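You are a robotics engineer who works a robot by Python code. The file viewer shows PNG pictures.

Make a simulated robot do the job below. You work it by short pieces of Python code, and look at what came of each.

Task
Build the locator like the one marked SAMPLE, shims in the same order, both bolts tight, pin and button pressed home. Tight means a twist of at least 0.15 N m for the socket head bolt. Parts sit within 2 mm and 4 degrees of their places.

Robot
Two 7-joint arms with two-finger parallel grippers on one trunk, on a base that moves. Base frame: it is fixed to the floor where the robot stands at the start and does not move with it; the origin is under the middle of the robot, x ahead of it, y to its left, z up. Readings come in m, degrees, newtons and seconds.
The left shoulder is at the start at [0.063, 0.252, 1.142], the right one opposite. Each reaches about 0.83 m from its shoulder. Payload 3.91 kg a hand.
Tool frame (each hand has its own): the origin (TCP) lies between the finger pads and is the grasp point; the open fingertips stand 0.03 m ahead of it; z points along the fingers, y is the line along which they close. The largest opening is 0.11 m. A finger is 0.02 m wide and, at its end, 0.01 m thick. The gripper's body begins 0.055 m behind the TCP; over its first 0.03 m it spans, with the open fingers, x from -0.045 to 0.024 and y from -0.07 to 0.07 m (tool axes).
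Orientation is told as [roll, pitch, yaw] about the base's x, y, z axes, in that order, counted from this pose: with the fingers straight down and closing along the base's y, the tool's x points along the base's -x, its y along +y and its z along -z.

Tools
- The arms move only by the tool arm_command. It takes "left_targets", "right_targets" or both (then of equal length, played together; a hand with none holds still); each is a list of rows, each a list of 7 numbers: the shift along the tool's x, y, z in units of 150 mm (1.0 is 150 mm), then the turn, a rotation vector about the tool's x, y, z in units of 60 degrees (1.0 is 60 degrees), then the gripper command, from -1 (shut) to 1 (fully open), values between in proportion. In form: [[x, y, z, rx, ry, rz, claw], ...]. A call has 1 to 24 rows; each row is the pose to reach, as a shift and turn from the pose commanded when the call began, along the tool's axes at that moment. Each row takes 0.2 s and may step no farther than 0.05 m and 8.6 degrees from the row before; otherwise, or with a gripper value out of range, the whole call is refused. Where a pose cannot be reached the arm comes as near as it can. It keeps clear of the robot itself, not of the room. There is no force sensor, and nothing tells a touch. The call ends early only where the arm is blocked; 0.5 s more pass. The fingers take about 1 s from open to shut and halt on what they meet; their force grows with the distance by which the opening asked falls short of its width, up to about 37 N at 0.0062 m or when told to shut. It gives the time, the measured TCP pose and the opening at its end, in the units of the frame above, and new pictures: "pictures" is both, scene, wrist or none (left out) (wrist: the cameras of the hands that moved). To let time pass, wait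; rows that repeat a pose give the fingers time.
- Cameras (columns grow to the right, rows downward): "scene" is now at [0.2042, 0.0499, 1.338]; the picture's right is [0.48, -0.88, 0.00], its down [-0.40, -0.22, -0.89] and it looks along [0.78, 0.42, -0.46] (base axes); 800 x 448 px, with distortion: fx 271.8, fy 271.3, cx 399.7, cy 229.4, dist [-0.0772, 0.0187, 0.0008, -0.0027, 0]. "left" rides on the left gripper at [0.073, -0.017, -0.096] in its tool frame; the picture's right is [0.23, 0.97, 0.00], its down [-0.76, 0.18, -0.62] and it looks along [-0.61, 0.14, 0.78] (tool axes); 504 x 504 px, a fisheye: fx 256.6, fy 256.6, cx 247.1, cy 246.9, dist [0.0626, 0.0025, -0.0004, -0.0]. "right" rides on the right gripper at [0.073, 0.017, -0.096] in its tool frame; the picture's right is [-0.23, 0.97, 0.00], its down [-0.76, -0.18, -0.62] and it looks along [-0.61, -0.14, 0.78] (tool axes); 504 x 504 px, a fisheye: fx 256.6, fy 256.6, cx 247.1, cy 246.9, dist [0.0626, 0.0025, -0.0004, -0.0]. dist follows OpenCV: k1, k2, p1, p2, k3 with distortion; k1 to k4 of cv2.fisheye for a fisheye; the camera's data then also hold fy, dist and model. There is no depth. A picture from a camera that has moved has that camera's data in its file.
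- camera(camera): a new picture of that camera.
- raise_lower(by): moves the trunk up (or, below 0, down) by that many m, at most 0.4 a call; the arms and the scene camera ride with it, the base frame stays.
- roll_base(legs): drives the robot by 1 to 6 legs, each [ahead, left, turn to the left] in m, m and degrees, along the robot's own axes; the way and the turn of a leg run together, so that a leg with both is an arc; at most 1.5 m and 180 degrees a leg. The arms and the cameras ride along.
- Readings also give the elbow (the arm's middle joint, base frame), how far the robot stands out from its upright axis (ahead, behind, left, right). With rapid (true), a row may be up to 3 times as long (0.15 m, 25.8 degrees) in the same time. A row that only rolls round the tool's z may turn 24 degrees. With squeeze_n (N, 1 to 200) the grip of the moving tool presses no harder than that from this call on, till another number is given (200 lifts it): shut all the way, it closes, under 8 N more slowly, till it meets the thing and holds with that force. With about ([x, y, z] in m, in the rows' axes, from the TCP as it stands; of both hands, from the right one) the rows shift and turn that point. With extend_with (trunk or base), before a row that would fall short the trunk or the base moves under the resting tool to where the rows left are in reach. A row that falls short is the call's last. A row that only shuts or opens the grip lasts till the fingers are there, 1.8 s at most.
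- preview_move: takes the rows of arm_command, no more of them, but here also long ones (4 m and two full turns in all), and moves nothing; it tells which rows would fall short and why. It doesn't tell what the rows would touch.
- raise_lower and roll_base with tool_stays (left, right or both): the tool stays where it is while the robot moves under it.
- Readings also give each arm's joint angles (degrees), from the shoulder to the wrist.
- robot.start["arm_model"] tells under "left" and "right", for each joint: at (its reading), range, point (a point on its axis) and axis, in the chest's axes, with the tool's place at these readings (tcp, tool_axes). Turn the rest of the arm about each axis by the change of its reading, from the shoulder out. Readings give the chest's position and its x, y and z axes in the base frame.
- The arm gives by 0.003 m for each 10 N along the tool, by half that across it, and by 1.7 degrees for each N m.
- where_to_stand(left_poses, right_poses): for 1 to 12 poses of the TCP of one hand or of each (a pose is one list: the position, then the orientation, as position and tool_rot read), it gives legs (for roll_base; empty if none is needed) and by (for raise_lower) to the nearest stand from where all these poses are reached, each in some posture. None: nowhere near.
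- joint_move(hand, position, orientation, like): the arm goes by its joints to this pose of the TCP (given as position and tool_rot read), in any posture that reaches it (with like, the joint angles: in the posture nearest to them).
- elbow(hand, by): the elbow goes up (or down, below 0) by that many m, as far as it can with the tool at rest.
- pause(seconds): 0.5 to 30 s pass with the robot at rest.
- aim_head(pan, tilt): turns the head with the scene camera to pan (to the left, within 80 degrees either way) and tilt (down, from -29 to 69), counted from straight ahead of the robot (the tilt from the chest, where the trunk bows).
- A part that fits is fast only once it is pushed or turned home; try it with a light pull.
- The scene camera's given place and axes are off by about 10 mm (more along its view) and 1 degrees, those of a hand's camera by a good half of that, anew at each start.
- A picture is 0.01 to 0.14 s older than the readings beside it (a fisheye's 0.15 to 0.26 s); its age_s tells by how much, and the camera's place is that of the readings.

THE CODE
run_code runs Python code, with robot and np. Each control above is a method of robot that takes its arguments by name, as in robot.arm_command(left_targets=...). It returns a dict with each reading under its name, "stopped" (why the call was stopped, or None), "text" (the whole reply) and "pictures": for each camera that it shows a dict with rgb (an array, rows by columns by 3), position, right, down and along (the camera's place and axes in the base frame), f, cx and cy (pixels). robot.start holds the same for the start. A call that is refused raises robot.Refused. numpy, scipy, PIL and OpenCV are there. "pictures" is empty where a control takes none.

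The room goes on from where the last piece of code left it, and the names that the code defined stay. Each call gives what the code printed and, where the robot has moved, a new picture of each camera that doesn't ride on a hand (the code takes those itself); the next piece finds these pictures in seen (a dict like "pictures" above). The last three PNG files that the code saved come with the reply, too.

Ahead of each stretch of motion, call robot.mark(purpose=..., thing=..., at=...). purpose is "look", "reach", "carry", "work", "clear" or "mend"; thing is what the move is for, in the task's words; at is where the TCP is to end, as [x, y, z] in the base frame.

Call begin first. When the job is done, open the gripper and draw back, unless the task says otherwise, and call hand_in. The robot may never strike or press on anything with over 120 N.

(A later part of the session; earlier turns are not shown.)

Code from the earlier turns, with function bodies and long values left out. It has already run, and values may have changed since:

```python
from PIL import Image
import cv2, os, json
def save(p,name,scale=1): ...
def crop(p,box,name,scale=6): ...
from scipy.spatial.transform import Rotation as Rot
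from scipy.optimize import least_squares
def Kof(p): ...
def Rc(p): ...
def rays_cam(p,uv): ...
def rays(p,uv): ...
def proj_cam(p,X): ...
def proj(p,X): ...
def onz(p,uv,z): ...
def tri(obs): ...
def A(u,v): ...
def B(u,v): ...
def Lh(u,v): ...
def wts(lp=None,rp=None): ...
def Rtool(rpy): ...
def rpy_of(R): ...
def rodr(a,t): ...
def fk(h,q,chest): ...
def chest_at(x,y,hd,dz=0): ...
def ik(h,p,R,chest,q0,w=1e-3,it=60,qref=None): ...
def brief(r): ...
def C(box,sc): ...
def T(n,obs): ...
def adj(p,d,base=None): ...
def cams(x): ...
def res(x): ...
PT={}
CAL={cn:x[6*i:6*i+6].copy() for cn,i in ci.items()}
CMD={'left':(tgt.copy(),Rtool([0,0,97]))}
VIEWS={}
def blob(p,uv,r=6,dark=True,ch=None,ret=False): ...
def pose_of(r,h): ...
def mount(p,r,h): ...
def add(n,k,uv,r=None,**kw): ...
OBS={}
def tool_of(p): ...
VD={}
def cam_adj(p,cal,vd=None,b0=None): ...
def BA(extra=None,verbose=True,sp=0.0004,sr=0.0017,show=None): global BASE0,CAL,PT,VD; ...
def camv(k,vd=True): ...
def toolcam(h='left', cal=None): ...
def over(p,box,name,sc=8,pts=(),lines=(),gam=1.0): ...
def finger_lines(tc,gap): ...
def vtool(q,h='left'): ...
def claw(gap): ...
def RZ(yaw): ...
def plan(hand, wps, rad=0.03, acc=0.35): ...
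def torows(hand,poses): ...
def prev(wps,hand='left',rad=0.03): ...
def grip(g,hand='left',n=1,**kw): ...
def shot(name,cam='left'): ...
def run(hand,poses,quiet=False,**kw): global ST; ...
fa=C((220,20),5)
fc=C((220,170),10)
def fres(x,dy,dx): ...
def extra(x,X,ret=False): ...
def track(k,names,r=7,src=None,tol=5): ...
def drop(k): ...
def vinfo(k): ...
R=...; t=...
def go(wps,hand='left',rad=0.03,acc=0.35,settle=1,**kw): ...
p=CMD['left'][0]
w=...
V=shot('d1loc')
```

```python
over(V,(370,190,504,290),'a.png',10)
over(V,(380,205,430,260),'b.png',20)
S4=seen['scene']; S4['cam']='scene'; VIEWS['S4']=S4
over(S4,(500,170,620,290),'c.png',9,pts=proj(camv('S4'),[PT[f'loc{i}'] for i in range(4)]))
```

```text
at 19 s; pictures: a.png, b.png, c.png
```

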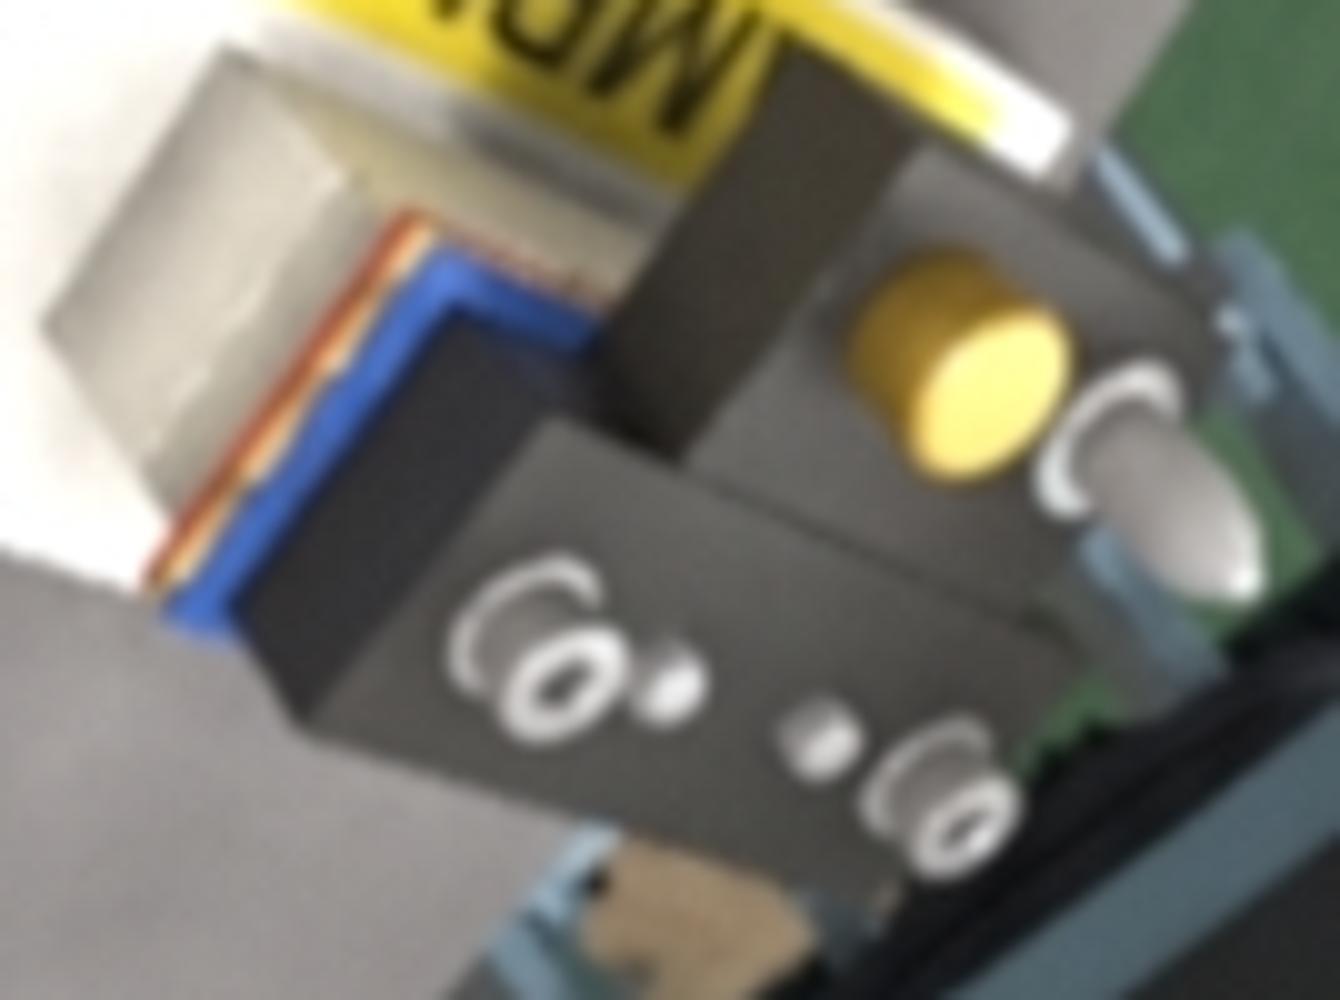

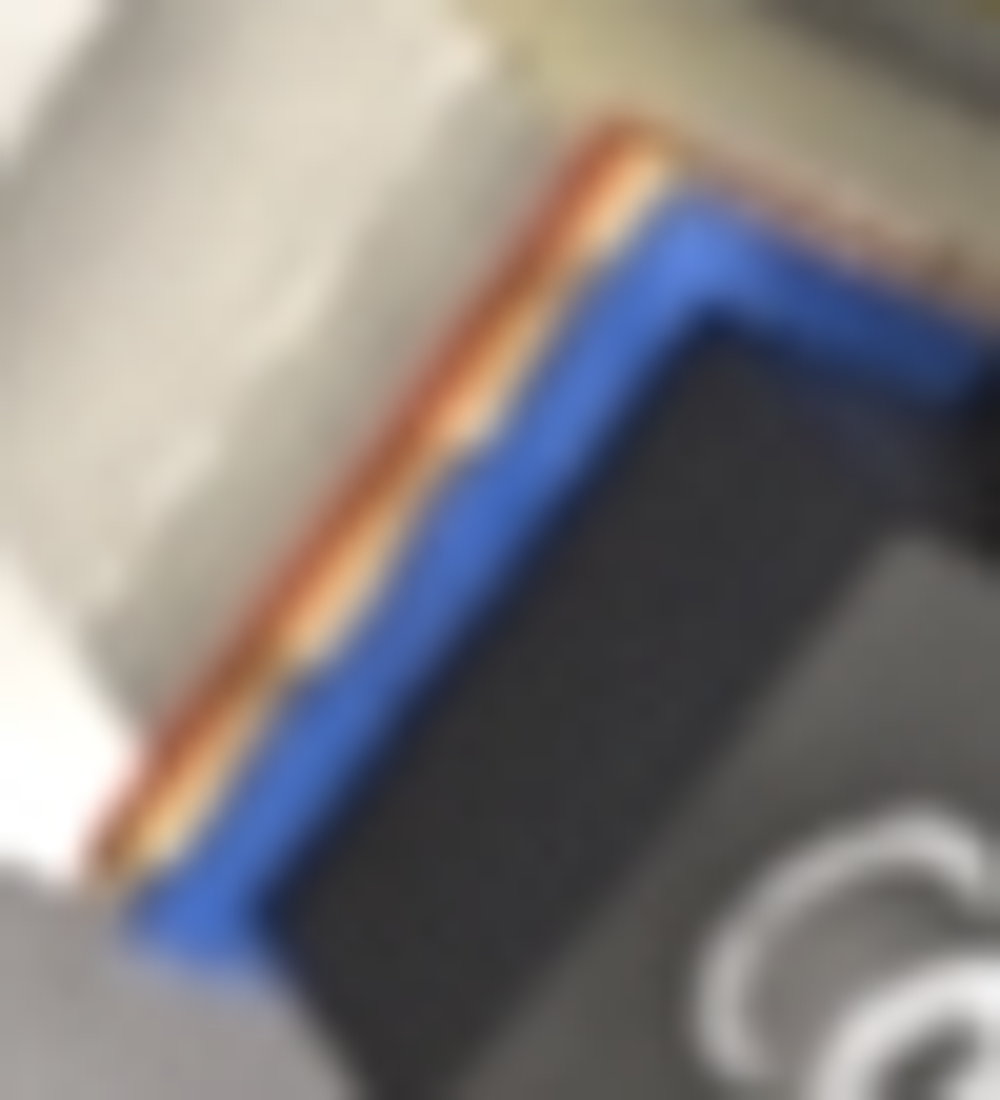

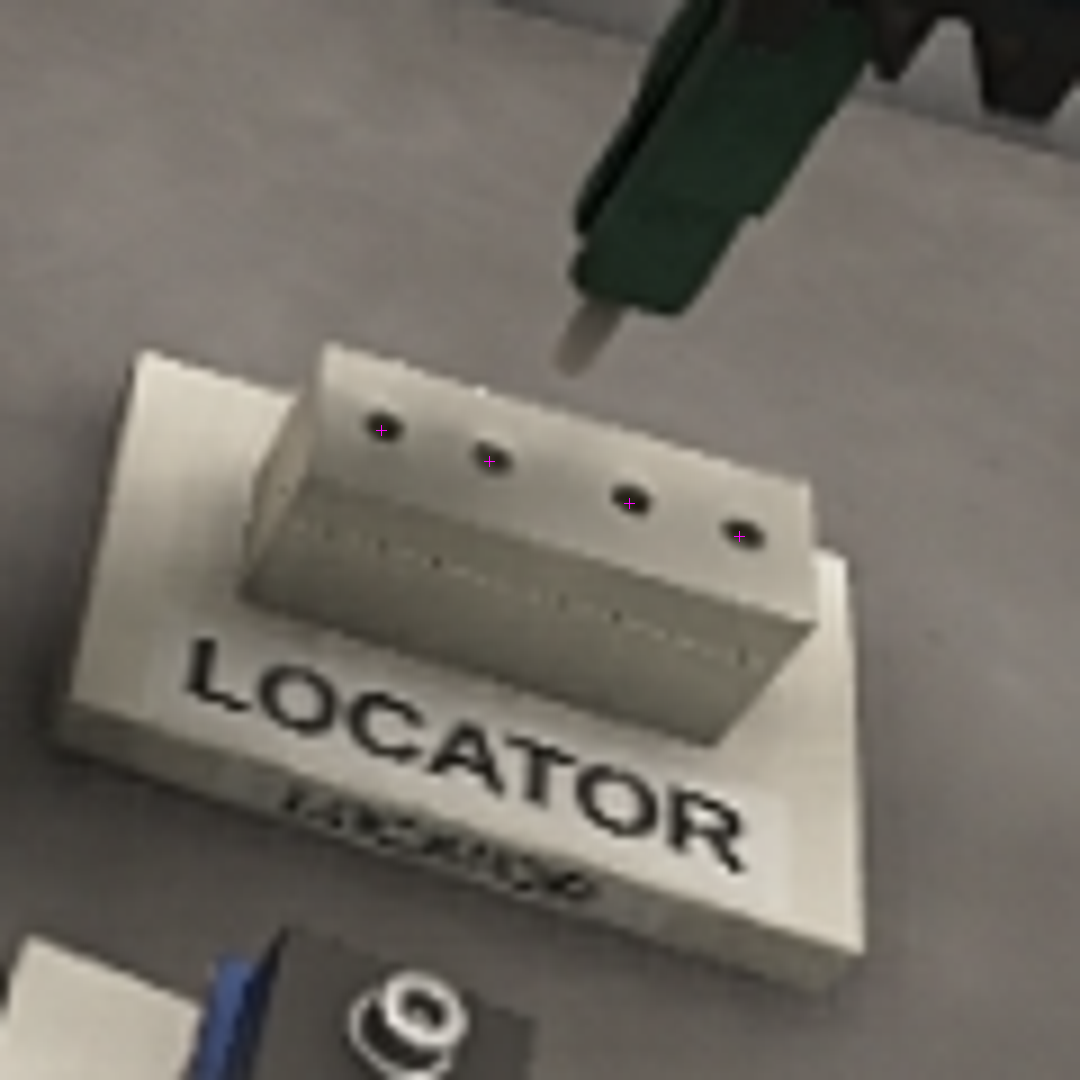

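```python
fa=C((370,190),10); fs=C((500,170),9); fc=C((190,100),7)
track('d1loc',['loc1','loc2','loc3'],r=10)
track('S4',['loc0','loc1','loc2','loc3'],r=4)
for n,uv in [('samp bolt far',fa(562,680)),('samp bolt near',fa(963,824)),('samp dowel far',fa(672,688)),('samp button',fa(990,395)),('O1',fc(694,606)),('O2',fc(852,166)),('loc c',Lh(696,156)),('loc c2',Lh(385,411)),('loc c3',Lh(443,83)),('loc c1',fc(715,880)),('samp plate2',Lh(680,467))]: add(n,'d1loc',uv)
for n,uv in [('samp bolt far',fs(424,1008)),('O1',fs(303,700)),('O2',fs(621,803)),('loc c',fs(864,953)),('loc c2',fs(141,351)),('loc c3',fs(845,557)),('loc c1',fs(70,700)),('samp plate2',fs(33,937))]: add(n,'S4',uv)
OBS['loc c'].pop('R',None)
BA(extra,sp=0.0007,sr=0.002,show=['dowel1','loc','O','samp'])
t,R=vinfo('d1loc')
print('hole in tool',R.T@(PT['loc1']-t))
t0,R0g=vtool(camv('d1g3'))
top=R0g.T@(PT['dowel1 top']-t0); ax=R0g.T@np.array([0,0,-1.]); print(top,ax)
tc=toolcam()
def circ(c,r,n=(0,0,1),N=40):
    n=np.array(n,float); n/=np.linalg.norm(n); e1=np.cross(n,[0,1,0.01]); e1/=np.linalg.norm(e1); e2=np.cross(n,e1); a=np.linspace(0,2*np.pi,N)
    return np.array(c)+r*(np.outer(np.cos(a),e1)+np.outer(np.sin(a),e2))
top0=top*[1,0,1]
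over(V,(235,160,280,240),'a.png',16,lines=[proj(tc,circ(top0+ax*l,0.003)) for l in (0,0.036,0.04)],gam=2)
q=camv('S4'); over(S4,(550,190,585,225),'b.png',25,pts=proj(q,[t+R@(top0+ax*l) for l in (0.03,0.036,0.04,0.044)]))
```

```text
rms 0.47497186395535673
scene [-6.15 -4.53  2.87] [-0.02 -0.44 -0.02] sd [1.27 1.11 1.11] [0.12 0.12 0.11]
left [-4.81 -0.01 -6.28] [-0.45  0.18 -0.17] sd [0.34 0.32 0.68] [0.11 0.11 0.09]
right [ 6.82 -0.41  8.38] [0.04 0.2  0.27] sd [2.77 2.41 2.67] [0.23 0.25 0.25]
base [-0.0006  0.0009 -0.002 ]
L [ 0.15 -0.09 -0.06] [-0.04  0.   -0.01] rms 0.29 [('samp plate', array([-1. , -0.2]))]
L1 [ 0.53 -0.27 -1.67] [-0.    0.    0.01] rms 0.25 []
R [0.09 0.04 0.08] [ 0.03 -0.03 -0.01] rms 0.35 []
R1 [ 0.07  0.06 -0.23] [ 0.    0.03 -0.  ] rms 0.61 [('loc c', array([-0.2,  1. ])), ('samp plate', array([-1.3, -0.9])), ('knob', array([1.2, 1.5]))]
S [-0.24  0.05  0.29] [-0.06 -0.03  0.03] rms 0.38 [('knob', array([0. , 2.6]))]
S1 [-0.08 -0.23 -0.1 ] [ 0.01  0.02 -0.04] rms 0.19 []
S2 [ 0.2  -0.02 -0.08] [ 0.02 -0.02 -0.01] rms 0.6 [('loc c2', array([ 1.1, -0. ])), ('samp plate', array([ 0. , -2.3]))]
S4 [-0.04  0.22 -0.18] [0.04 0.04 0.01] rms 0.16 []
d1g3 [0.01 0.48 0.42] [-0.02 -0.    0.05] rms 0.07 []
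d1hi [-0.07  0.41 -0.27] [ 0.06 -0.03 -0.02] rms 0.12 []
d1loc [-0.66 -0.7   2.44] [0.01 0.12 0.04] rms 0.12 []
dowel1 top [0.8118 0.4745 0.9344] [0.5 0.7 1.1]
dowel1 base [0.8116 0.4745 0.9072] [0.6 0.8 1.3]
loc c [ 0.7604 -0.1672  0.8944] [0.8 0.8 1.4]
loc c2 [ 0.8635 -0.005   0.8951] [0.9 0.9 1.5]
samp bolt far [ 0.6492 -0.0608  0.9753] [0.7 0.7 1.1]
samp bolt near [ 0.5773 -0.0584  0.9754] [0.8 0.8 1.1]
samp dowel far [ 0.6273 -0.0604  0.9695] [0.7 0.8 1.1]
samp button [ 0.6273 -0.103   0.977 ] [0.8 0.8 1.1]
samp plate [ 0.5355 -0.0073  0.8944] [1.1 1.1 1.7]
samp plate2 [ 0.6946 -0.0138  0.8938] [0.8 0.8 1.3]
loc0 [ 0.8155 -0.05    0.9386] [1.  0.7 1.3]
loc1 [ 0.815  -0.0716  0.9398] [0.7 0.7 1.2]
loc2 [ 0.8178 -0.0999  0.9382] [0.7 0.7 1.2]
loc3 [ 0.8185 -0.1218  0.938 ] [0.7 0.7 1.2]
O1 [ 0.7743 -0.0533  0.8965] [0.8 0.8 1.5]
O2 [ 0.7762 -0.1181  0.8958] [0.8 0.8 1.6]
loc c3 [ 0.869  -0.1628  0.8952] [0.9 0.9 2.1]
loc c1 [ 0.7539 -0.009   0.8952] [0.8 0.9 1.5]
d1loc vision [ 0.818  -0.073   1.0261] [ 0.1107 -0.2434 92.1243] vis-cmd mm [0.8  0.52 1.14] rot [0.24 0.12 0.12]
hole in tool [-0.0011  0.0027  0.0864]
[0.0017 0.0003 0.0112] [ 0.0024 -0.0036  1.    ]
at 19 s; pictures: a.png, b.png
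```

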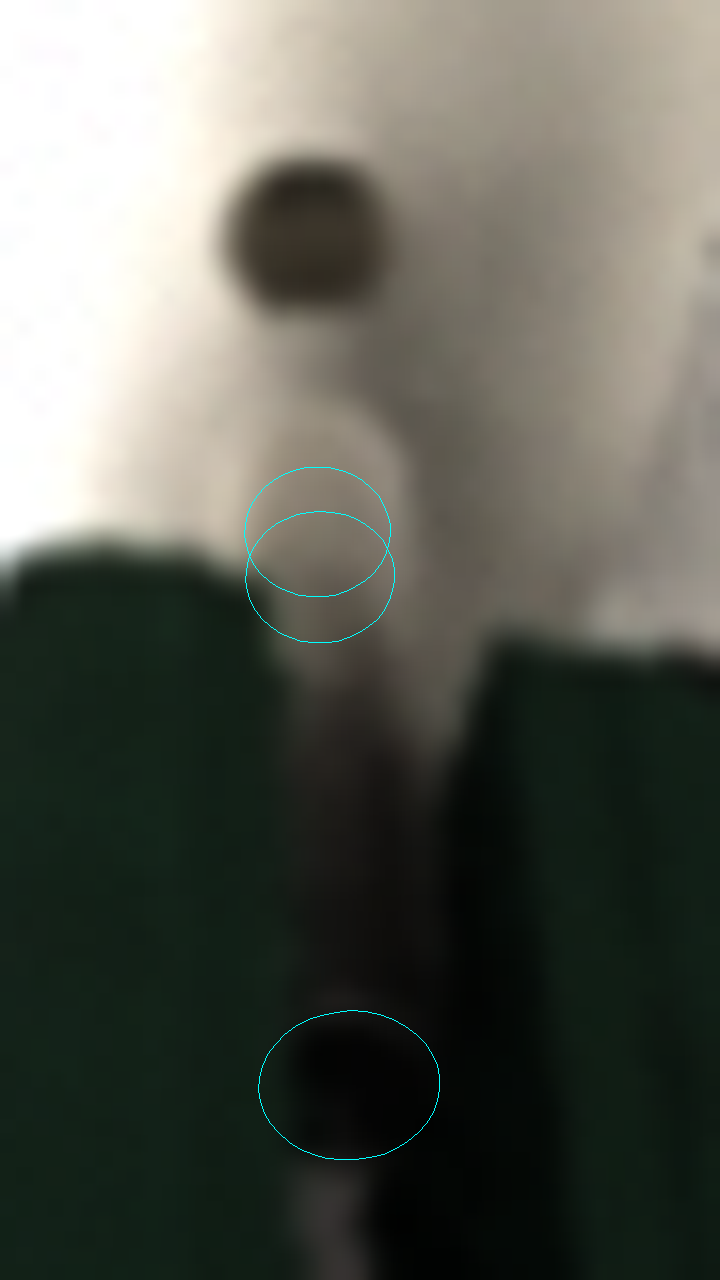

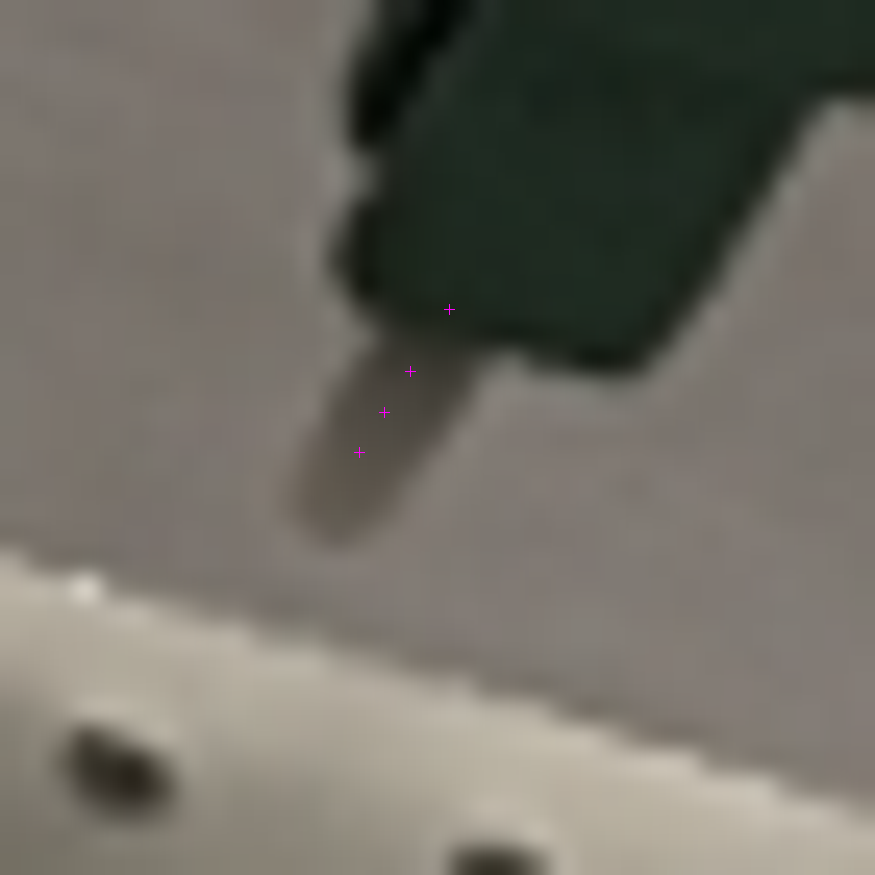

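```python
from scipy.ndimage import map_coordinates, gaussian_filter1d
def gray(p,ch=None):
    im=p['rgb'].astype(np.float32)
    if ch is None: return im.mean(2)
    if ch=='max': return im.max(2)
    return im@np.array(ch,np.float32)
def circfit(q,c,r,sign=1,w=None,ch=None,n=(0,0,1),arc=None,it=3,fixr=False):
    # sign=+1: brighter outside. q: calibrated view. returns centre on the plane, radius, rms
    g=gray(q,ch); c=np.array(c,float); n=np.array(n,float); n/=np.linalg.norm(n)
    e1=np.cross([0,1,0],n); e1/=np.linalg.norm(e1); e2=np.cross(n,e1)
    a=np.radians(np.arange(0,360,7.5) if arc is None else np.arange(arc[0],arc[1],5)); D=np.outer(np.cos(a),e1)+np.outer(np.sin(a),e2)
    w=w or 0.6*r
    for k in range(it):
        s=np.linspace(r-w,r+w,61); X=c+D[:,None,:]*s[None,:,None]; uv=proj(q,X.reshape(-1,3))
        pr=map_coordinates(g,[uv[:,1],uv[:,0]],order=3,mode='nearest').reshape(len(a),-1)
        gr=gaussian_filter1d(pr,2,axis=1,order=1); gr=np.abs(gr) if sign==0 else gr*sign
        j=gr.argmax(1); ok=(j>0)&(j<60); j=np.clip(j,1,59); ii=np.arange(len(a))
        y0,y1,y2=gr[ii,j-1],gr[ii,j],gr[ii,j+1]; rr=s[j]+(s[1]-s[0])*0.5*(y0-y2)/np.minimum(y0-2*y1+y2,-1e-9)
        ok&=y1>0.25*np.median(y1)
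        xy=np.c_[rr*np.cos(a),rr*np.sin(a)][ok]
        if len(xy)<6: return None
        f=lambda x:(np.hypot(xy[:,0]-x[0],xy[:,1]-x[1])-(r if fixr else x[2]))*1e3
        so=least_squares(f,[0,0,r],loss='cauchy',f_scale=0.15,x_scale=1e-3); c=c+so.x[0]*e1+so.x[1]*e2
        if not fixr: r=so.x[2]
        w=max(w*0.7,0.0009)
    return c,r,np.median(np.abs(so.fun))
def ctrack(k,names,r=0.0033,sign=1,q=None,sg=0.12,pr=True,**kw):
    q=q or camv(k)
    for n in names:
        o=circfit(q,PT[n],r,sign,**kw)
        if o is None: print('miss',n); continue
        uv=proj(q,o[0])[0]; OBS.setdefault(n,{})[k]=(uv,sg)
        if pr: print(k,n,'shift mm',np.round((o[0]-PT[n])*1000,2),'dia',round(o[1]*2000,2),'res',round(o[2],2))
ctrack('d1loc',['loc1','loc2','loc3'])
ctrack('d1hi',['red0','red1','red2','red3','blue0','blue1','blue2','blue3','yel0','yel1','yel2','green0','blk0','blk1','blk2','blk3','blk5'],r=0.004,ch='max',sg=0.15)
```

```text
d1loc loc1 shift mm [ 2.13 -1.32  0.  ] dia 7.82 res 0.09
d1loc loc2 shift mm [0.1  0.06 0.  ] dia 8.23 res 0.05
d1loc loc3 shift mm [0.09 0.02 0.  ] dia 8.29 res 0.03
d1hi red0 shift mm [-0.07  0.14  0.  ] dia 8.6 res 0.1
d1hi red1 shift mm [-0.16  0.06  0.  ] dia 7.97 res 0.07
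d1hi red2 shift mm [-0.12  0.05  0.  ] dia 7.76 res 0.08
d1hi red3 shift mm [-0.18 -0.06  0.  ] dia 8.22 res 0.08
d1hi blue0 shift mm [-0.17 -0.13  0.  ] dia 8.38 res 0.06
d1hi blue1 shift mm [0.01 0.01 0.  ] dia 7.58 res 0.1
d1hi blue2 shift mm [-0.07 -0.12  0.  ] dia 7.42 res 0.11
d1hi blue3 shift mm [-0.1   0.14  0.  ] dia 8.17 res 0.1
d1hi yel0 shift mm [0.03 0.06 0.  ] dia 7.54 res 0.28
d1hi yel1 shift mm [-0.3  -0.02  0.  ] dia 7.04 res 0.23
d1hi yel2 shift mm [-0.39  0.29  0.  ] dia 7.51 res 0.08
d1hi green0 shift mm [-0.06  0.28  0.  ] dia 8.5 res 0.17
d1hi blk0 shift mm [0.3  0.16 0.  ] dia 7.79 res 0.14
d1hi blk1 shift mm [0.11 0.04 0.  ] dia 7.63 res 0.1
d1hi blk2 shift mm [0.18 0.05 0.  ] dia 6.94 res 0.12
d1hi blk3 shift mm [-0.29  0.3   0.  ] dia 7.13 res 0.16
d1hi blk5 shift mm [0.1  0.37 0.  ] dia 9.88 res 0.2
at 19 s; pictures: none, as the robot has not moved
```

```python
extra0=extra
def extra(x,X,ret=False):
    if ret: return extra0(x,X,True)
    l=np.array([X[f'loc{i}'] for i in range(4)]); d=l[3]-l[0]
    return np.r_[extra0(x,X),(l[1]-l[0]-d*22/72)/1e-4,(l[2]-l[0]-d*50/72)/1e-4,d[2]/3e-4]
for k in ('S','S1','S2','S4','R1'):
    for i in range(4): OBS[f'loc{i}'][k]=(OBS[f'loc{i}'][k][0],0.25)
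BA(extra,sp=0.0007,sr=0.002,show=['dowel1','loc','O','samp'])
t,R=vinfo('d1loc')
print('hole in tool',R.T@(PT['loc1']-t), 'span',np.linalg.norm(PT['loc3']-PT['loc0']),np.linalg.norm(PT['red3']-PT['red0']))
```

```text
Traceback (most recent call last):
  File "code33", line 8, in <module>
    for i in range(4): OBS[f'loc{i}'][k]=(OBS[f'loc{i}'][k][0],0.25)
                                          ~~~~~~~~~~~~~~^^^
KeyError: 'S4'
at 19 s; pictures: none, as the robot has not moved
```

```python
print({i:list(OBS[f'loc{i}']) for i in range(4)})
for i,uv in enumerate([(383,427),(492,459),(631,500),(743,534)]): add(f'loc{i}','S4',fs(*uv))
for k in ('S','S1','S2','S4','R1'):
    for i in range(4):
        if k in OBS[f'loc{i}']: OBS[f'loc{i}'][k]=(OBS[f'loc{i}'][k][0],0.25)
BA(extra,sp=0.0007,sr=0.002,show=['dowel1','loc','O','samp'])
t,R=vinfo('d1loc')
print('hole in tool',R.T@(PT['loc1']-t), 'span',np.linalg.norm(PT['loc3']-PT['loc0']),np.linalg.norm(PT['red3']-PT['red0']))
```

```text
{0: ['S', 'S1', 'S2', 'R1'], 1: ['S', 'S1', 'S2', 'R1', 'd1loc'], 2: ['S', 'S1', 'S2', 'R1', 'd1loc'], 3: ['S', 'S1', 'S2', 'R1', 'd1loc']}
rms 0.45891869281948555
scene [-5.92 -4.57  2.97] [-0.02 -0.45  0.  ] sd [1.26 1.1  1.11] [0.12 0.12 0.11]
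left [-4.77  0.03 -6.3 ] [-0.44  0.17 -0.17] sd [0.33 0.31 0.67] [0.11 0.11 0.08]
right [ 8.36 -0.99  7.43] [0.01 0.02 0.29] sd [2.77 2.4  2.6 ] [0.23 0.23 0.25]
base [-0.0004  0.0006 -0.0017]
L [ 0.12 -0.07 -0.04] [-0.02  0.01 -0.01] rms 0.29 [('samp plate', array([-1. , -0.3]))]
L1 [ 0.52 -0.28 -1.71] [ 0.   -0.01  0.01] rms 0.25 []
R [0.08 0.06 0.08] [ 0.03 -0.03 -0.01] rms 0.36 []
R1 [ 0.07  0.08 -0.23] [-0.01  0.03 -0.02] rms 0.61 [('loc c', array([0. , 1.1])), ('samp plate', array([-1.3, -1. ])), ('knob', array([1.2, 1.5]))]
S [-0.21  0.02  0.33] [-0.04 -0.    0.01] rms 0.36 [('knob', array([0.2, 2.6]))]
S1 [-0.01 -0.18 -0.25] [ 0.01  0.03 -0.03] rms 0.19 [('loc c', array([-0.1, -1. ]))]
S2 [ 0.24 -0.05 -0.1 ] [ 0.03 -0.    0.02] rms 0.61 [('loc c2', array([ 1.3, -0.2])), ('samp plate', array([ 0.1, -2.3]))]
S4 [-0.1   0.24 -0.03] [ 0.03 -0.02 -0.  ] rms 0.17 []
d1g3 [0.03 0.47 0.41] [-0.01  0.    0.05] rms 0.08 []
d1hi [-0.11  0.44 -0.32] [ 0.05 -0.05 -0.02] rms 0.12 []
d1loc [-0.65 -0.78  2.71] [0.01 0.09 0.03] rms 0.1 []
dowel1 top [0.8118 0.4745 0.9344] [0.5 0.7 1.1]
dowel1 base [0.8115 0.4745 0.9071] [0.6 0.8 1.3]
loc c [ 0.7604 -0.1673  0.8946] [0.8 0.9 1.4]
loc c2 [ 0.8636 -0.0052  0.8953] [0.9 0.8 1.4]
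samp bolt far [ 0.6492 -0.0608  0.9753] [0.7 0.7 1.1]
samp bolt near [ 0.5773 -0.0584  0.9754] [0.8 0.8 1.1]
samp dowel far [ 0.6272 -0.0603  0.9696] [0.7 0.8 1.1]
samp button [ 0.6272 -0.103   0.977 ] [0.8 0.8 1.1]
samp plate [ 0.5355 -0.0073  0.8944] [1.1 1.1 1.7]
samp plate2 [ 0.6948 -0.0139  0.894 ] [0.8 0.8 1.3]
loc0 [ 0.8162 -0.0501  0.9377] [0.7 0.7 1.1]
loc1 [ 0.8169 -0.072   0.9377] [0.7 0.7 1.1]
loc2 [ 0.8178 -0.0998  0.9377] [0.7 0.7 1.1]
loc3 [ 0.8185 -0.1217  0.9376] [0.7 0.7 1.1]
O1 [ 0.7745 -0.0535  0.897 ] [0.8 0.8 1.5]
O2 [ 0.7763 -0.1182  0.8964] [0.8 0.8 1.5]
loc c3 [ 0.869  -0.1629  0.8958] [0.9 0.9 1.9]
loc c1 [ 0.7541 -0.0092  0.8956] [0.8 0.9 1.4]
d1loc vision [ 0.818  -0.0731  1.0264] [ 0.0827 -0.2443 92.1157] vis-cmd mm [0.81 0.44 1.41] rot [0.24 0.09 0.12]
hole in tool [-0.0007  0.0009  0.0887] span 0.07165924746409237 0.07186356054953741
at 19 s; pictures: none, as the robot has not moved
```

```python
ST=robot.pause(seconds=0.5); brief(ST)
Vn=shot('d1loc2')
def flow(k0,k1,names,half=7):
    # carry observations from one picture to a nearby one by patch alignment
    g0=gray(VIEWS[k0]).astype(np.uint8); g1=gray(VIEWS[k1]).astype(np.uint8)
    p0=np.array([OBS[n][k0][0] for n in names],np.float32).reshape(-1,1,2)
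    p1,st,er=cv2.calcOpticalFlowPyrLK(g0,g1,p0,None,winSize=(2*half+1,2*half+1),maxLevel=1,criteria=(3,50,1e-4))
    for n,a0,a1,s in zip(names,p0[:,0],p1[:,0],st[:,0]):
        if s: OBS[n][k1]=(a1.astype(float),OBS[n][k0][1]); print(n,np.round(a1-a0,2),end='; ')
flow('d1loc','d1loc2',[n for n in OBS if 'd1loc' in OBS[n] and n!='loc c1'])
ctrack('d1loc2',['loc1','loc2','loc3'],r=0.004)
drop('d1loc')
BA(extra,sp=0.0007,sr=0.002,show=['dowel1','loc'])
t,R=vinfo('d1loc2')
print('hole in tool',R.T@(PT['loc1']-t), 'span',np.linalg.norm(PT['loc3']-PT['loc0']),np.linalg.norm(PT['red3']-PT['red0']))
```

```text
time 19.6 | stopped None | left_position [0.8175, -0.0743, 1.0236] | left_tool_rot [-0.1, -0.3, 92.1] | left_finger_gap 0.0063 | left_joint angles [118.7, 20.6, -80.7, 71.8, -91.2, 100.6, -13.9] | right_position [0.3748, -0.4081, 1.2144] | right_tool_rot [0.1, -0.1, -22.6] | robot x, y, heading [0.2235, 0.0406, -22.7] | chest position [0.2585, 0.0236, 1.151] | 
loc c [1.25 0.2 ]; loc c2 [-0.86  2.12]; samp bolt far [2.18 3.07]; samp bolt near [1.98 2.86]; samp dowel far [2.12 2.94]; samp button [2.85 2.77]; samp plate2 [1.15 2.26]; loc1 [-0.67  2.12]; loc2 [-0.15  1.63]; loc3 [-0.04  0.96]; O1 [0.38 1.92]; O2 [0.73 1.01]; loc c3 [-1.11 -0.36]; d1loc2 loc1 shift mm [0.63 2.   0.  ] dia 8.15 res 0.07
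d1loc2 loc2 shift mm [0.66 1.49 0.  ] dia 8.38 res 0.05
d1loc2 loc3 shift mm [0.62 1.27 0.  ] dia 8.48 res 0.06
rms 0.45787416241262063
scene [-7.05 -5.37  2.29] [-0.01 -0.35 -0.11] sd [1.2  1.06 1.08] [0.12 0.12 0.1 ]
left [-4.52  0.09 -6.35] [-0.42  0.08 -0.19] sd [0.32 0.31 0.67] [0.11 0.11 0.08]
right [ 7.98 -0.37  6.  ] [-0.01  0.04  0.32] sd [2.76 2.39 2.48] [0.23 0.23 0.25]
base [ 0.0001  0.0009 -0.0012]
L [ 0.11 -0.09  0.12] [-0.03 -0.02 -0.01] rms 0.31 [('samp plate', array([-1.3, -0.2]))]
L1 [ 0.64  0.   -0.81] [-0.04 -0.05  0.03] rms 0.24 []
R [0.06 0.03 0.05] [ 0.02 -0.02 -0.01] rms 0.34 []
R1 [ 0.1   0.09 -0.17] [-0.    0.02 -0.02] rms 0.61 [('loc c', array([0. , 1.2])), ('samp plate', array([-1.4, -0.9])), ('knob', array([1.1, 1.5]))]
S [-0.18  0.06  0.17] [-0.06  0.02  0.02] rms 0.36 [('knob', array([0. , 2.4]))]
S1 [ 0.08 -0.12 -0.12] [ 0.01 -0.   -0.  ] rms 0.19 [('loc c', array([-0.2, -1.1]))]
S2 [ 0.2  -0.1  -0.06] [ 0.02 -0.   -0.  ] rms 0.62 [('loc c2', array([ 1.3, -0.2])), ('samp plate', array([ 0. , -2.4]))]
S4 [-0.15  0.18  0.02] [ 0.03 -0.02 -0.02] rms 0.18 []
d1g3 [0.01 0.38 0.74] [-0.05  0.02  0.05] rms 0.08 []
d1hi [-0.18  0.37 -0.12] [ 0.01 -0.02 -0.02] rms 0.13 []
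d1loc2 [-0.73 -0.93  0.17] [-0.02  0.06  0.01] rms 0.1 []
dowel1 top [0.8118 0.4742 0.935 ] [0.5 0.7 1.1]
dowel1 base [0.8116 0.4743 0.9077] [0.6 0.8 1.3]
loc c [ 0.7606 -0.1672  0.8965] [0.8 0.9 1.2]
loc c2 [ 0.8638 -0.0051  0.8971] [0.9 0.8 1.3]
loc0 [ 0.8163 -0.0498  0.9396] [0.7 0.7 0.9]
loc1 [ 0.817  -0.0718  0.9396] [0.7 0.7 0.9]
loc2 [ 0.8179 -0.0997  0.9396] [0.7 0.7 0.9]
loc3 [ 0.8186 -0.1217  0.9396] [0.7 0.7 1. ]
loc c3 [ 0.8692 -0.1628  0.898 ] [0.9 0.9 1.8]
d1loc2 vision [ 0.8178 -0.073   1.0241] [ 0.0788 -0.2081 92.0724] vis-cmd mm [ 0.61  0.48 -0.94] rot [0.21 0.09 0.07]
hole in tool [-0.001   0.0006  0.0845] span 0.07186915533871513 0.07178570814606865
at 20 s; pictures: scene
```

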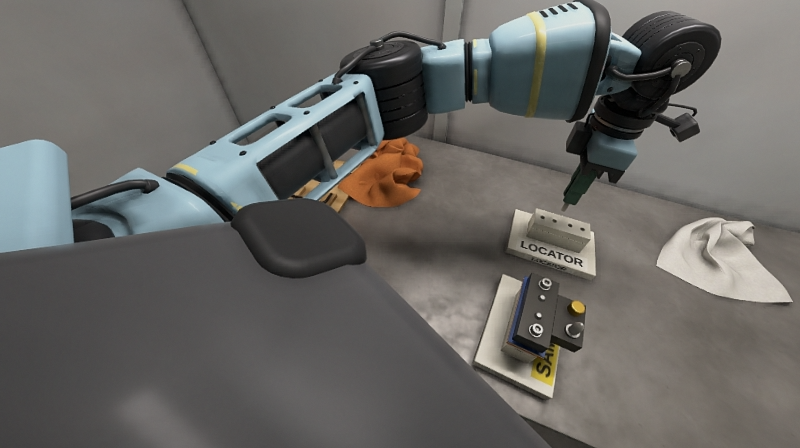

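```python
def go(wps,hand='left',rad=0.03,acc=0.35,look=None,**kw):
    r=run(hand,plan(hand,wps,rad,acc),**kw)
    if look: return peek(look,hand)
    return r
def peek(name,cam='left'):
    global ST
    ST=robot.pause(seconds=0.5); return shot(name,cam)
def pnp(k,names=None,pr=True,sp=0.002,sr=0.004):
    p=VIEWS[k]; names=[n for n in (names or OBS) if k in OBS.get(n,{}) and n in PT]
    X=np.array([PT[n] for n in names]); uv=np.array([OBS[n][k][0] for n in names]); s=np.array([OBS[n][k][1] for n in names])
    f=lambda x:np.r_[x/([sp]*3+[sr]*3),((proj(cam_adj(p,CAL[p['cam']],x),X)-uv)/s[:,None]).ravel()]
    so=least_squares(f,np.zeros(6),loss='soft_l1',f_scale=2,x_scale=1e-3); VD[k]=so.x
    if pr: print(k,'pnp',np.round(so.x[:3]*1000,2),np.round(np.degrees(so.x[3:]),2),'n',len(names),'rms px',round(float(np.sqrt(np.mean((proj(camv(k),X)-uv)**2))),2),'sd',np.round(np.sqrt(np.diag(np.linalg.inv(so.jac.T@so.jac)))[:3]*1000,2))
def warp_track(k0,k1,names,half=0.006,nrm=(0,0,1),sg=0.2,pr=False,search=0.004):
    # match horizontal patches about known points from view k0 into view k1
    q0,q1=camv(k0),camv(k1); g0,g1=gray(q0),gray(q1); st=0.00025
    for n in names:
        def patch(q,g,h,c):
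            m=int(h/st); a=np.arange(-m,m+1)*st; XX,YY=np.meshgrid(a,a); uv=proj(q,np.c_[XX.ravel(),YY.ravel(),0*XX.ravel()]+c)
            return map_coordinates(g,[uv[:,1],uv[:,0]],order=1,mode='nearest').reshape(XX.shape).astype(np.float32)
        c0=onz(q0,OBS[n][k0][0],PT[n][2])[0] if k0 in OBS.get(n,{}) else PT[n]
        cc=cv2.matchTemplate(patch(q1,g1,half+search,PT[n]),patch(q0,g0,half,c0),cv2.TM_CCOEFF_NORMED)
        j,i=np.unravel_index(cc.argmax(),cc.shape); m=cc.shape[0]//2
        if cc.max()<0.8 or min(i,j)==0 or max(i,j)==2*m: print('miss',n,round(float(cc.max()),2)); continue
        sub=lambda a,b,c:0.5*(a-c)/(a-2*b+c)
        d=np.array([i-m+sub(*cc[j,i-1:i+2]),j-m+sub(*cc[j-1:j+2,i]),0])*st
        OBS.setdefault(n,{})[k1]=(proj(q1,PT[n]+d)[0],sg)
        if pr: print(n,np.round(d*1000,2),round(float(cc.max()),2))
tipT=np.array([0.0018,0.0003,0.059])
d=PT['loc1']+[0,0,0.004]-(t+R@tipT); print(d)
tg=CMD['left'][0]+d
robot.mark(purpose='carry',thing='first dowel',at=list(tg-[0,0,0.022]))
V=go([(tg,None,None,0.05)],look='d1near')
ctrack('d1near',['loc2','loc3'],r=0.004); warp_track('d1loc2','d1near',['O1','O2','samp bolt far','samp bolt near','samp button','loc c','loc c3','loc c2'],pr=True)
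pnp('d1near'); t,R=vinfo('d1near'); print('hole in tool',R.T@(PT['loc1']-t),'tip-hole',t+R@tipT-PT['loc1'])
S5=shot('S5','scene')
over(V,(235,160,280,240),'a.png',16,lines=[proj(camv('d1near'),circ(PT['loc1'],0.004))],gam=1.5)
over(S5,(535,195,585,235),'b.png',22)
```

```text
[-0.0005  0.0029 -0.0214]
t=20.6 n=3 cmd=[ 0.8167 -0.0706  1.0036] err_mm=[-0.5 -1.7 -0.6] rot=[ 0.3  -0.09  0.1 ] gap=0.0063 q=[118.2, 21.7, -83.2, 73.5, -90.7, 97.8, -13.3] chz=1.1487  
d1near loc2 shift mm [-0.01 -1.32  0.  ] dia 8.25 res 0.05
d1near loc3 shift mm [ 0.08 -1.09  0.  ] dia 8.27 res 0.07
O1 [ 0.45 -1.2   0.  ] 1.0
O2 [ 0.3  -0.96  0.  ] 1.0
samp bolt far [ 1.86 -1.77  0.  ] 0.99
samp bolt near [ 2.01 -1.68  0.  ] 0.93
samp button [ 1.77 -1.4   0.  ] 0.94
loc c [ 0.31 -0.89  0.  ] 1.0
loc c3 [-0.36 -0.93  0.  ] 0.99
loc c2 [-0.09 -1.93  0.  ] 0.99
d1near pnp [0.09 1.   1.14] [-0.03 -0.    0.02] n 10 rms px 0.12 sd [0.08 0.12 0.18]
d1near vision [ 0.8167 -0.0703  1.0023] [ 0.0337 -0.2184 92.0669] vis-cmd mm [-0.02  0.4  -1.3 ] rot [0.22 0.04 0.07]
hole in tool [ 0.0018 -0.0003  0.0626] tip-hole [-0.0006 -0.0001  0.0036]
at 21 s; pictures: scene, a.png, b.png
```

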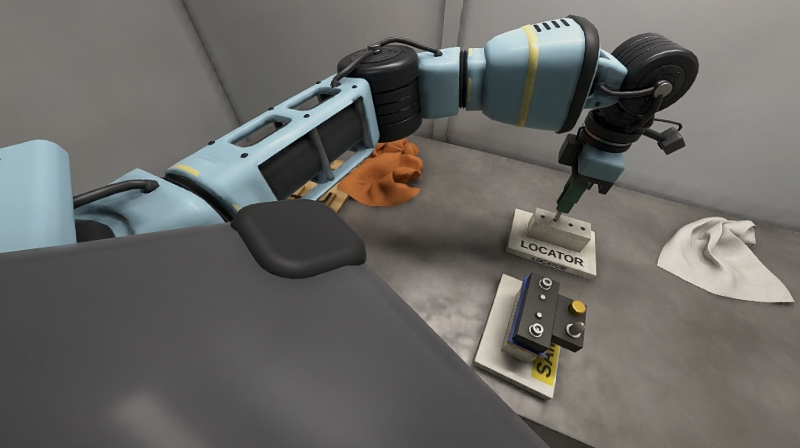

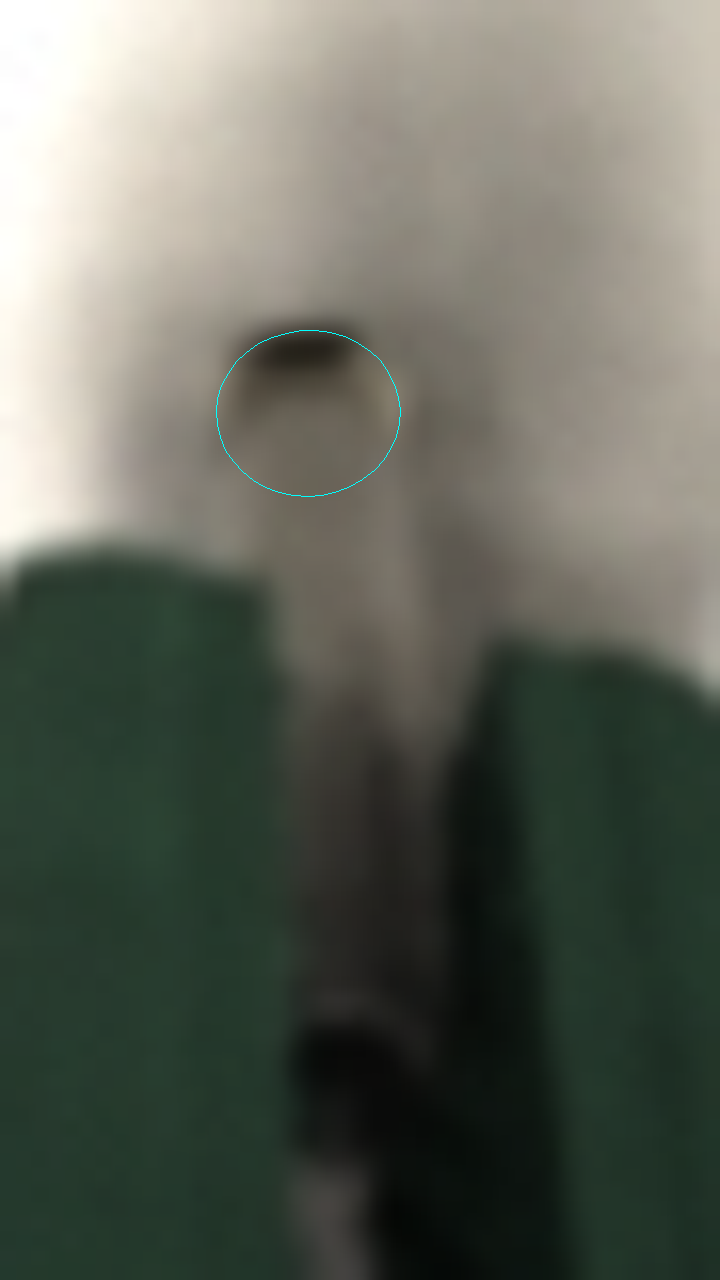

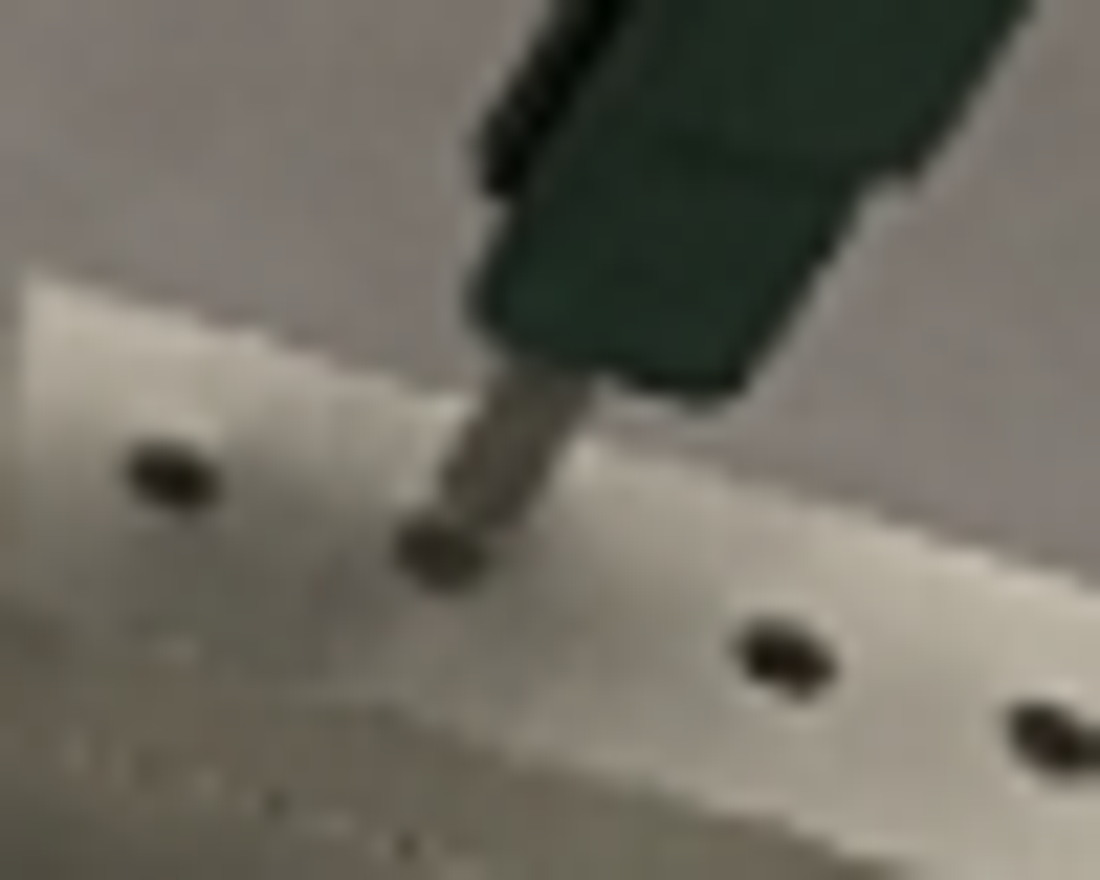

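```python
def zerr(): return ST['left_position'][2]-CMD['left'][0][2]
p=CMD['left'][0]+[0.0003,0,0]
robot.mark(purpose='work',thing='first dowel',at=[p[0],p[1],0.9835])
go([(p-[0,0,0.010],None,None,0.02)])
if zerr()<0.0015:
    V=go([([p[0],p[1],0.979],None,None,0.02)],look='d1in')
    ctrack('d1in',['loc2','loc3'],r=0.004,pr=False); warp_track('d1near','d1in',['O1','O2','samp bolt far','samp button','loc c','loc c3','loc c2'])
    pnp('d1in'); t,R=vinfo('d1in')
    over(V,(235,160,280,240),'a.png',16,lines=[proj(camv('d1in'),circ(PT['loc1'],0.004))],gam=.8)
    print({n:PT[n] for n in PT if n.startswith('samp')})
```

```text
t=22.0 n=3 cmd=[ 0.817  -0.0706  0.9936] err_mm=[-1.  -1.  -0.6] rot=[0.2  0.01 0.2 ] gap=0.0063 q=[117.3, 21.8, -83.5, 73.6, -91.2, 97.0, -13.4] chz=1.1486  
t=23.1 n=4 cmd=[ 0.817  -0.0706  0.979 ] err_mm=[-1.1  0.1  5.9] rot=[0.  0.  0.2] gap=0.0063 q=[116.3, 22.1, -83.7, 74.0, -91.9, 95.9, -13.4] chz=1.1503  
d1in pnp [0.32 0.56 1.71] [0.06 0.   0.04] n 9 rms px 0.18 sd [0.07 0.09 0.16]
d1in vision [ 0.8171 -0.0698  0.9829] [ 0.0205  0.0805 92.12  ] vis-cmd mm [0.02 0.9  3.93] rot [-0.08  0.02  0.12]
{'samp bolt far': array([ 0.6492, -0.0606,  0.977 ]), 'samp bolt near': array([ 0.5773, -0.0581,  0.977 ]), 'samp dowel far': array([ 0.6272, -0.0601,  0.9713]), 'samp button': array([ 0.6272, -0.1028,  0.9788]), 'samp plate': array([ 0.5356, -0.0072,  0.8958]), 'samp plate2': array([ 0.6947, -0.0138,  0.8958])}
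at 24 s; pictures: scene, a.png
```

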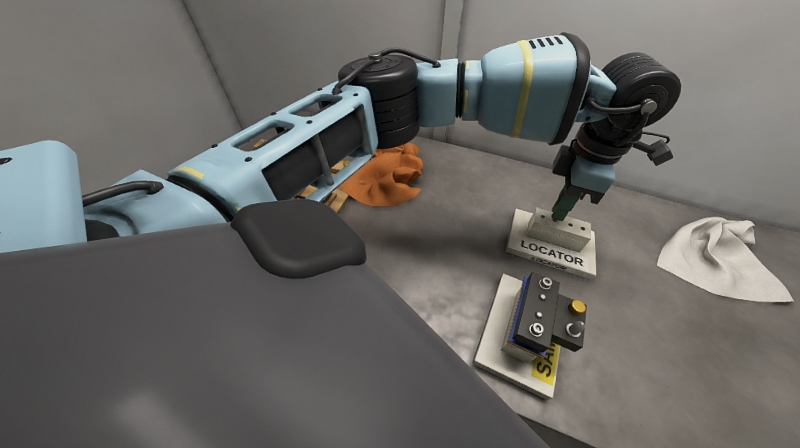

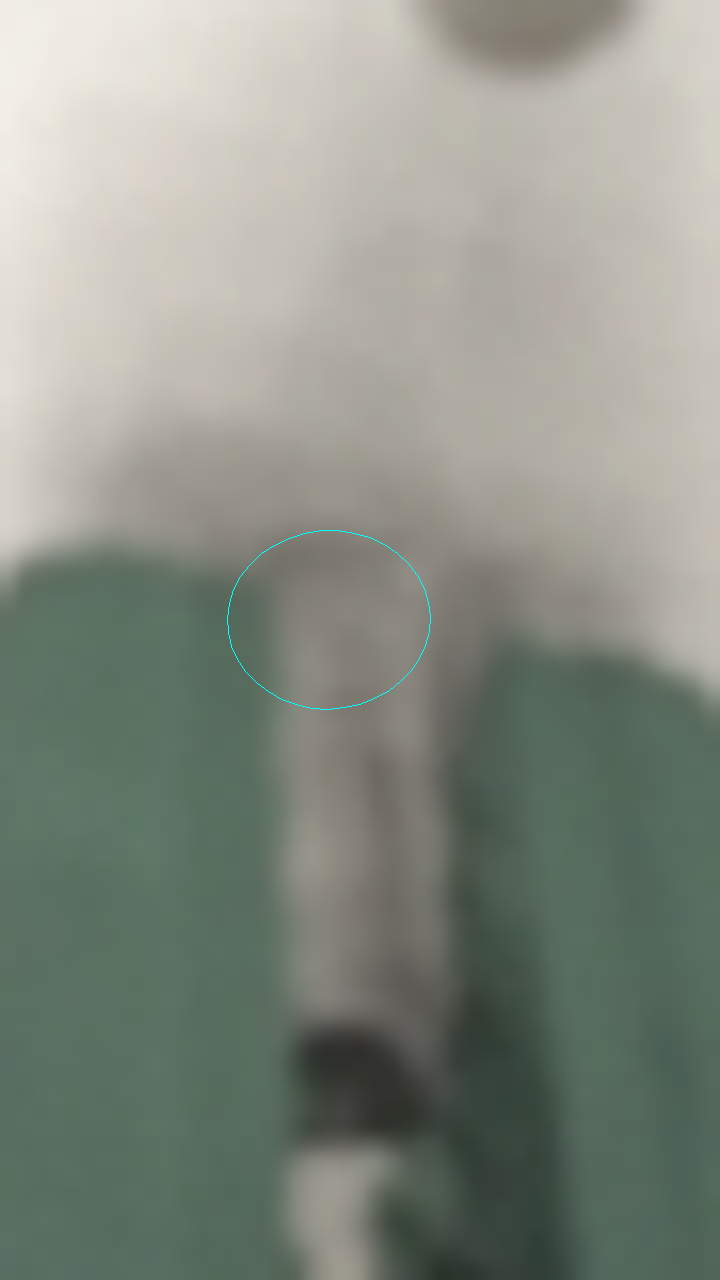

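```python
LM=['O1','O2','samp bolt far','samp button','loc c','loc c3','loc c2']
def locpose(k,ref,holes=('loc2','loc3'),lm=LM):
    ctrack(k,holes,r=0.004,pr=False); warp_track(ref,k,lm); pnp(k); return vinfo(k)
V=go([([p[0],p[1],0.9862],None,None,0.02)],look='d1pull')
t,R=locpose('d1pull','d1in')
over(V,(235,160,280,240),'a.png',16,gam=.8)
```

```text
t=24.4 n=2 cmd=[ 0.817  -0.0706  0.9862] err_mm=[-0.4 -0.5 -0.7] rot=[0.1 0.1 0.2] gap=0.0063 q=[116.5, 22.1, -83.6, 74.0, -91.6, 96.3, -13.4] chz=1.1496  
d1pull pnp [ 1.37  1.18 -0.29] [-0.09  0.09 -0.02] n 9 rms px 0.11 sd [0.07 0.09 0.16]
d1pull vision [ 0.8173 -0.0698  0.9853] [ 0.2053  0.0199 92.0346] vis-cmd mm [ 0.24  0.87 -0.87] rot [-0.03  0.2   0.03]
at 25 s; pictures: scene, a.png
```

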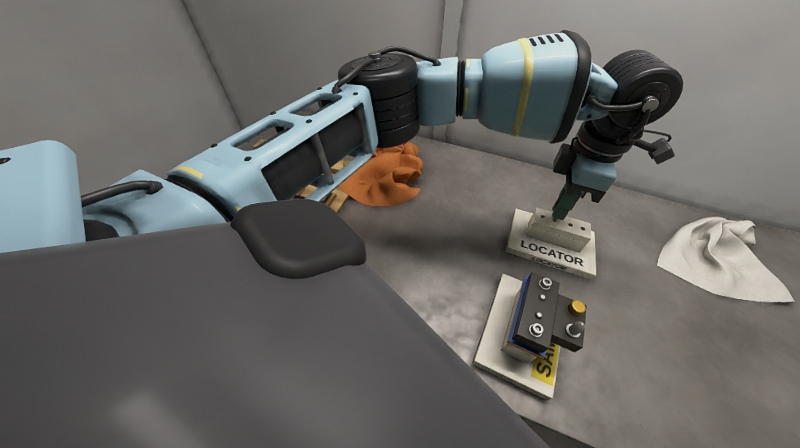

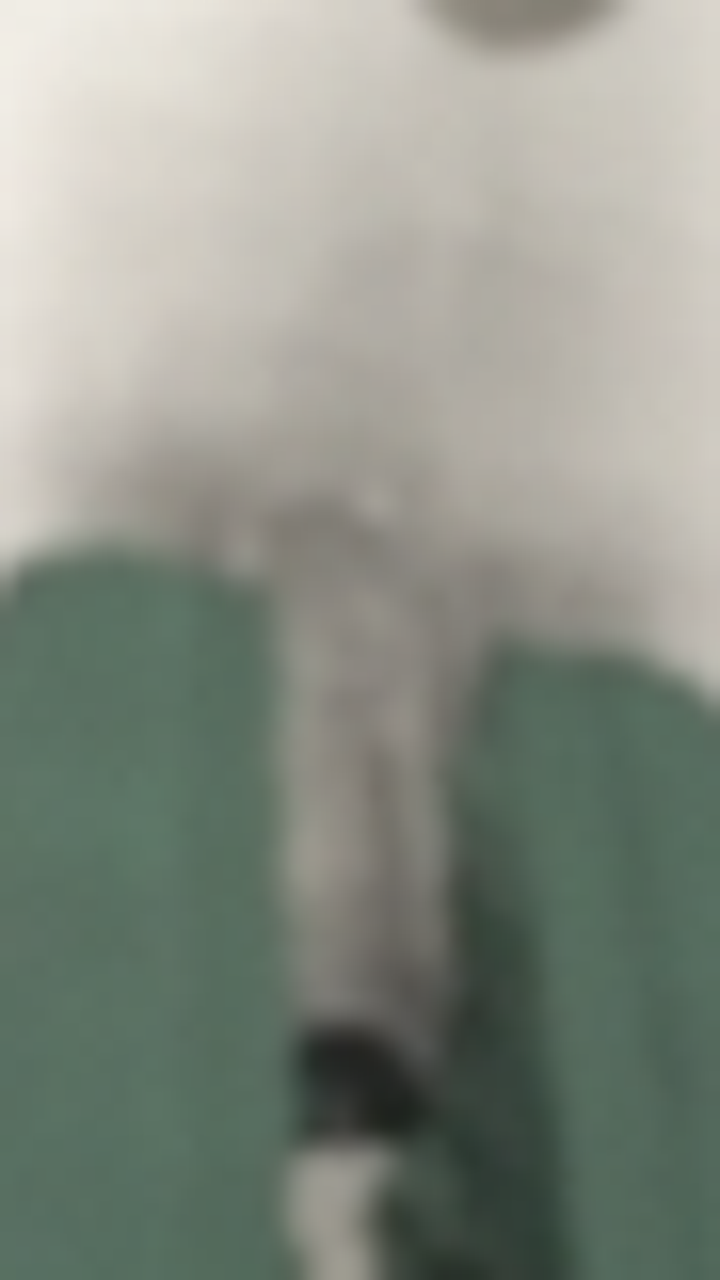

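```python
V=go([([p[0],p[1]+0.0003,0.9745],None,None,0.02)],look='d1in2')
t,R=locpose('d1in2','d1in')
ims=[over(VIEWS[k],(240,190,275,240),None,14,gam=.7) for k in ('d1near','d1in','d1pull','d1in2')]
def strip(ims,name):
    W=sum(i.width for i in ims); H=max(i.height for i in ims); o=Image.new('RGB',(W,H)); x=0
    for i in ims: o.paste(i,(x,0)); x+=i.width
    o.save(name)
strip(ims,'a.png')
```

```text
t=25.6 n=3 cmd=[ 0.817  -0.0703  0.9745] err_mm=[-0.4 -0.7  7.4] rot=[ 0.01 -0.2   0.1 ] gap=0.0063 q=[116.2, 22.2, -83.7, 74.0, -92.0, 95.8, -13.4] chz=1.1486  
d1in2 pnp [-0.08  1.31  0.38] [-0.12  0.12  0.08] n 9 rms px 0.18 sd [0.08 0.09 0.16]
d1in2 vision [ 0.817  -0.0696  0.9826] [-0.0166  0.1705 92.121 ] vis-cmd mm [-0.05  0.71  8.07] rot [-0.17 -0.02  0.12]
at 26 s; pictures: scene, a.png
```

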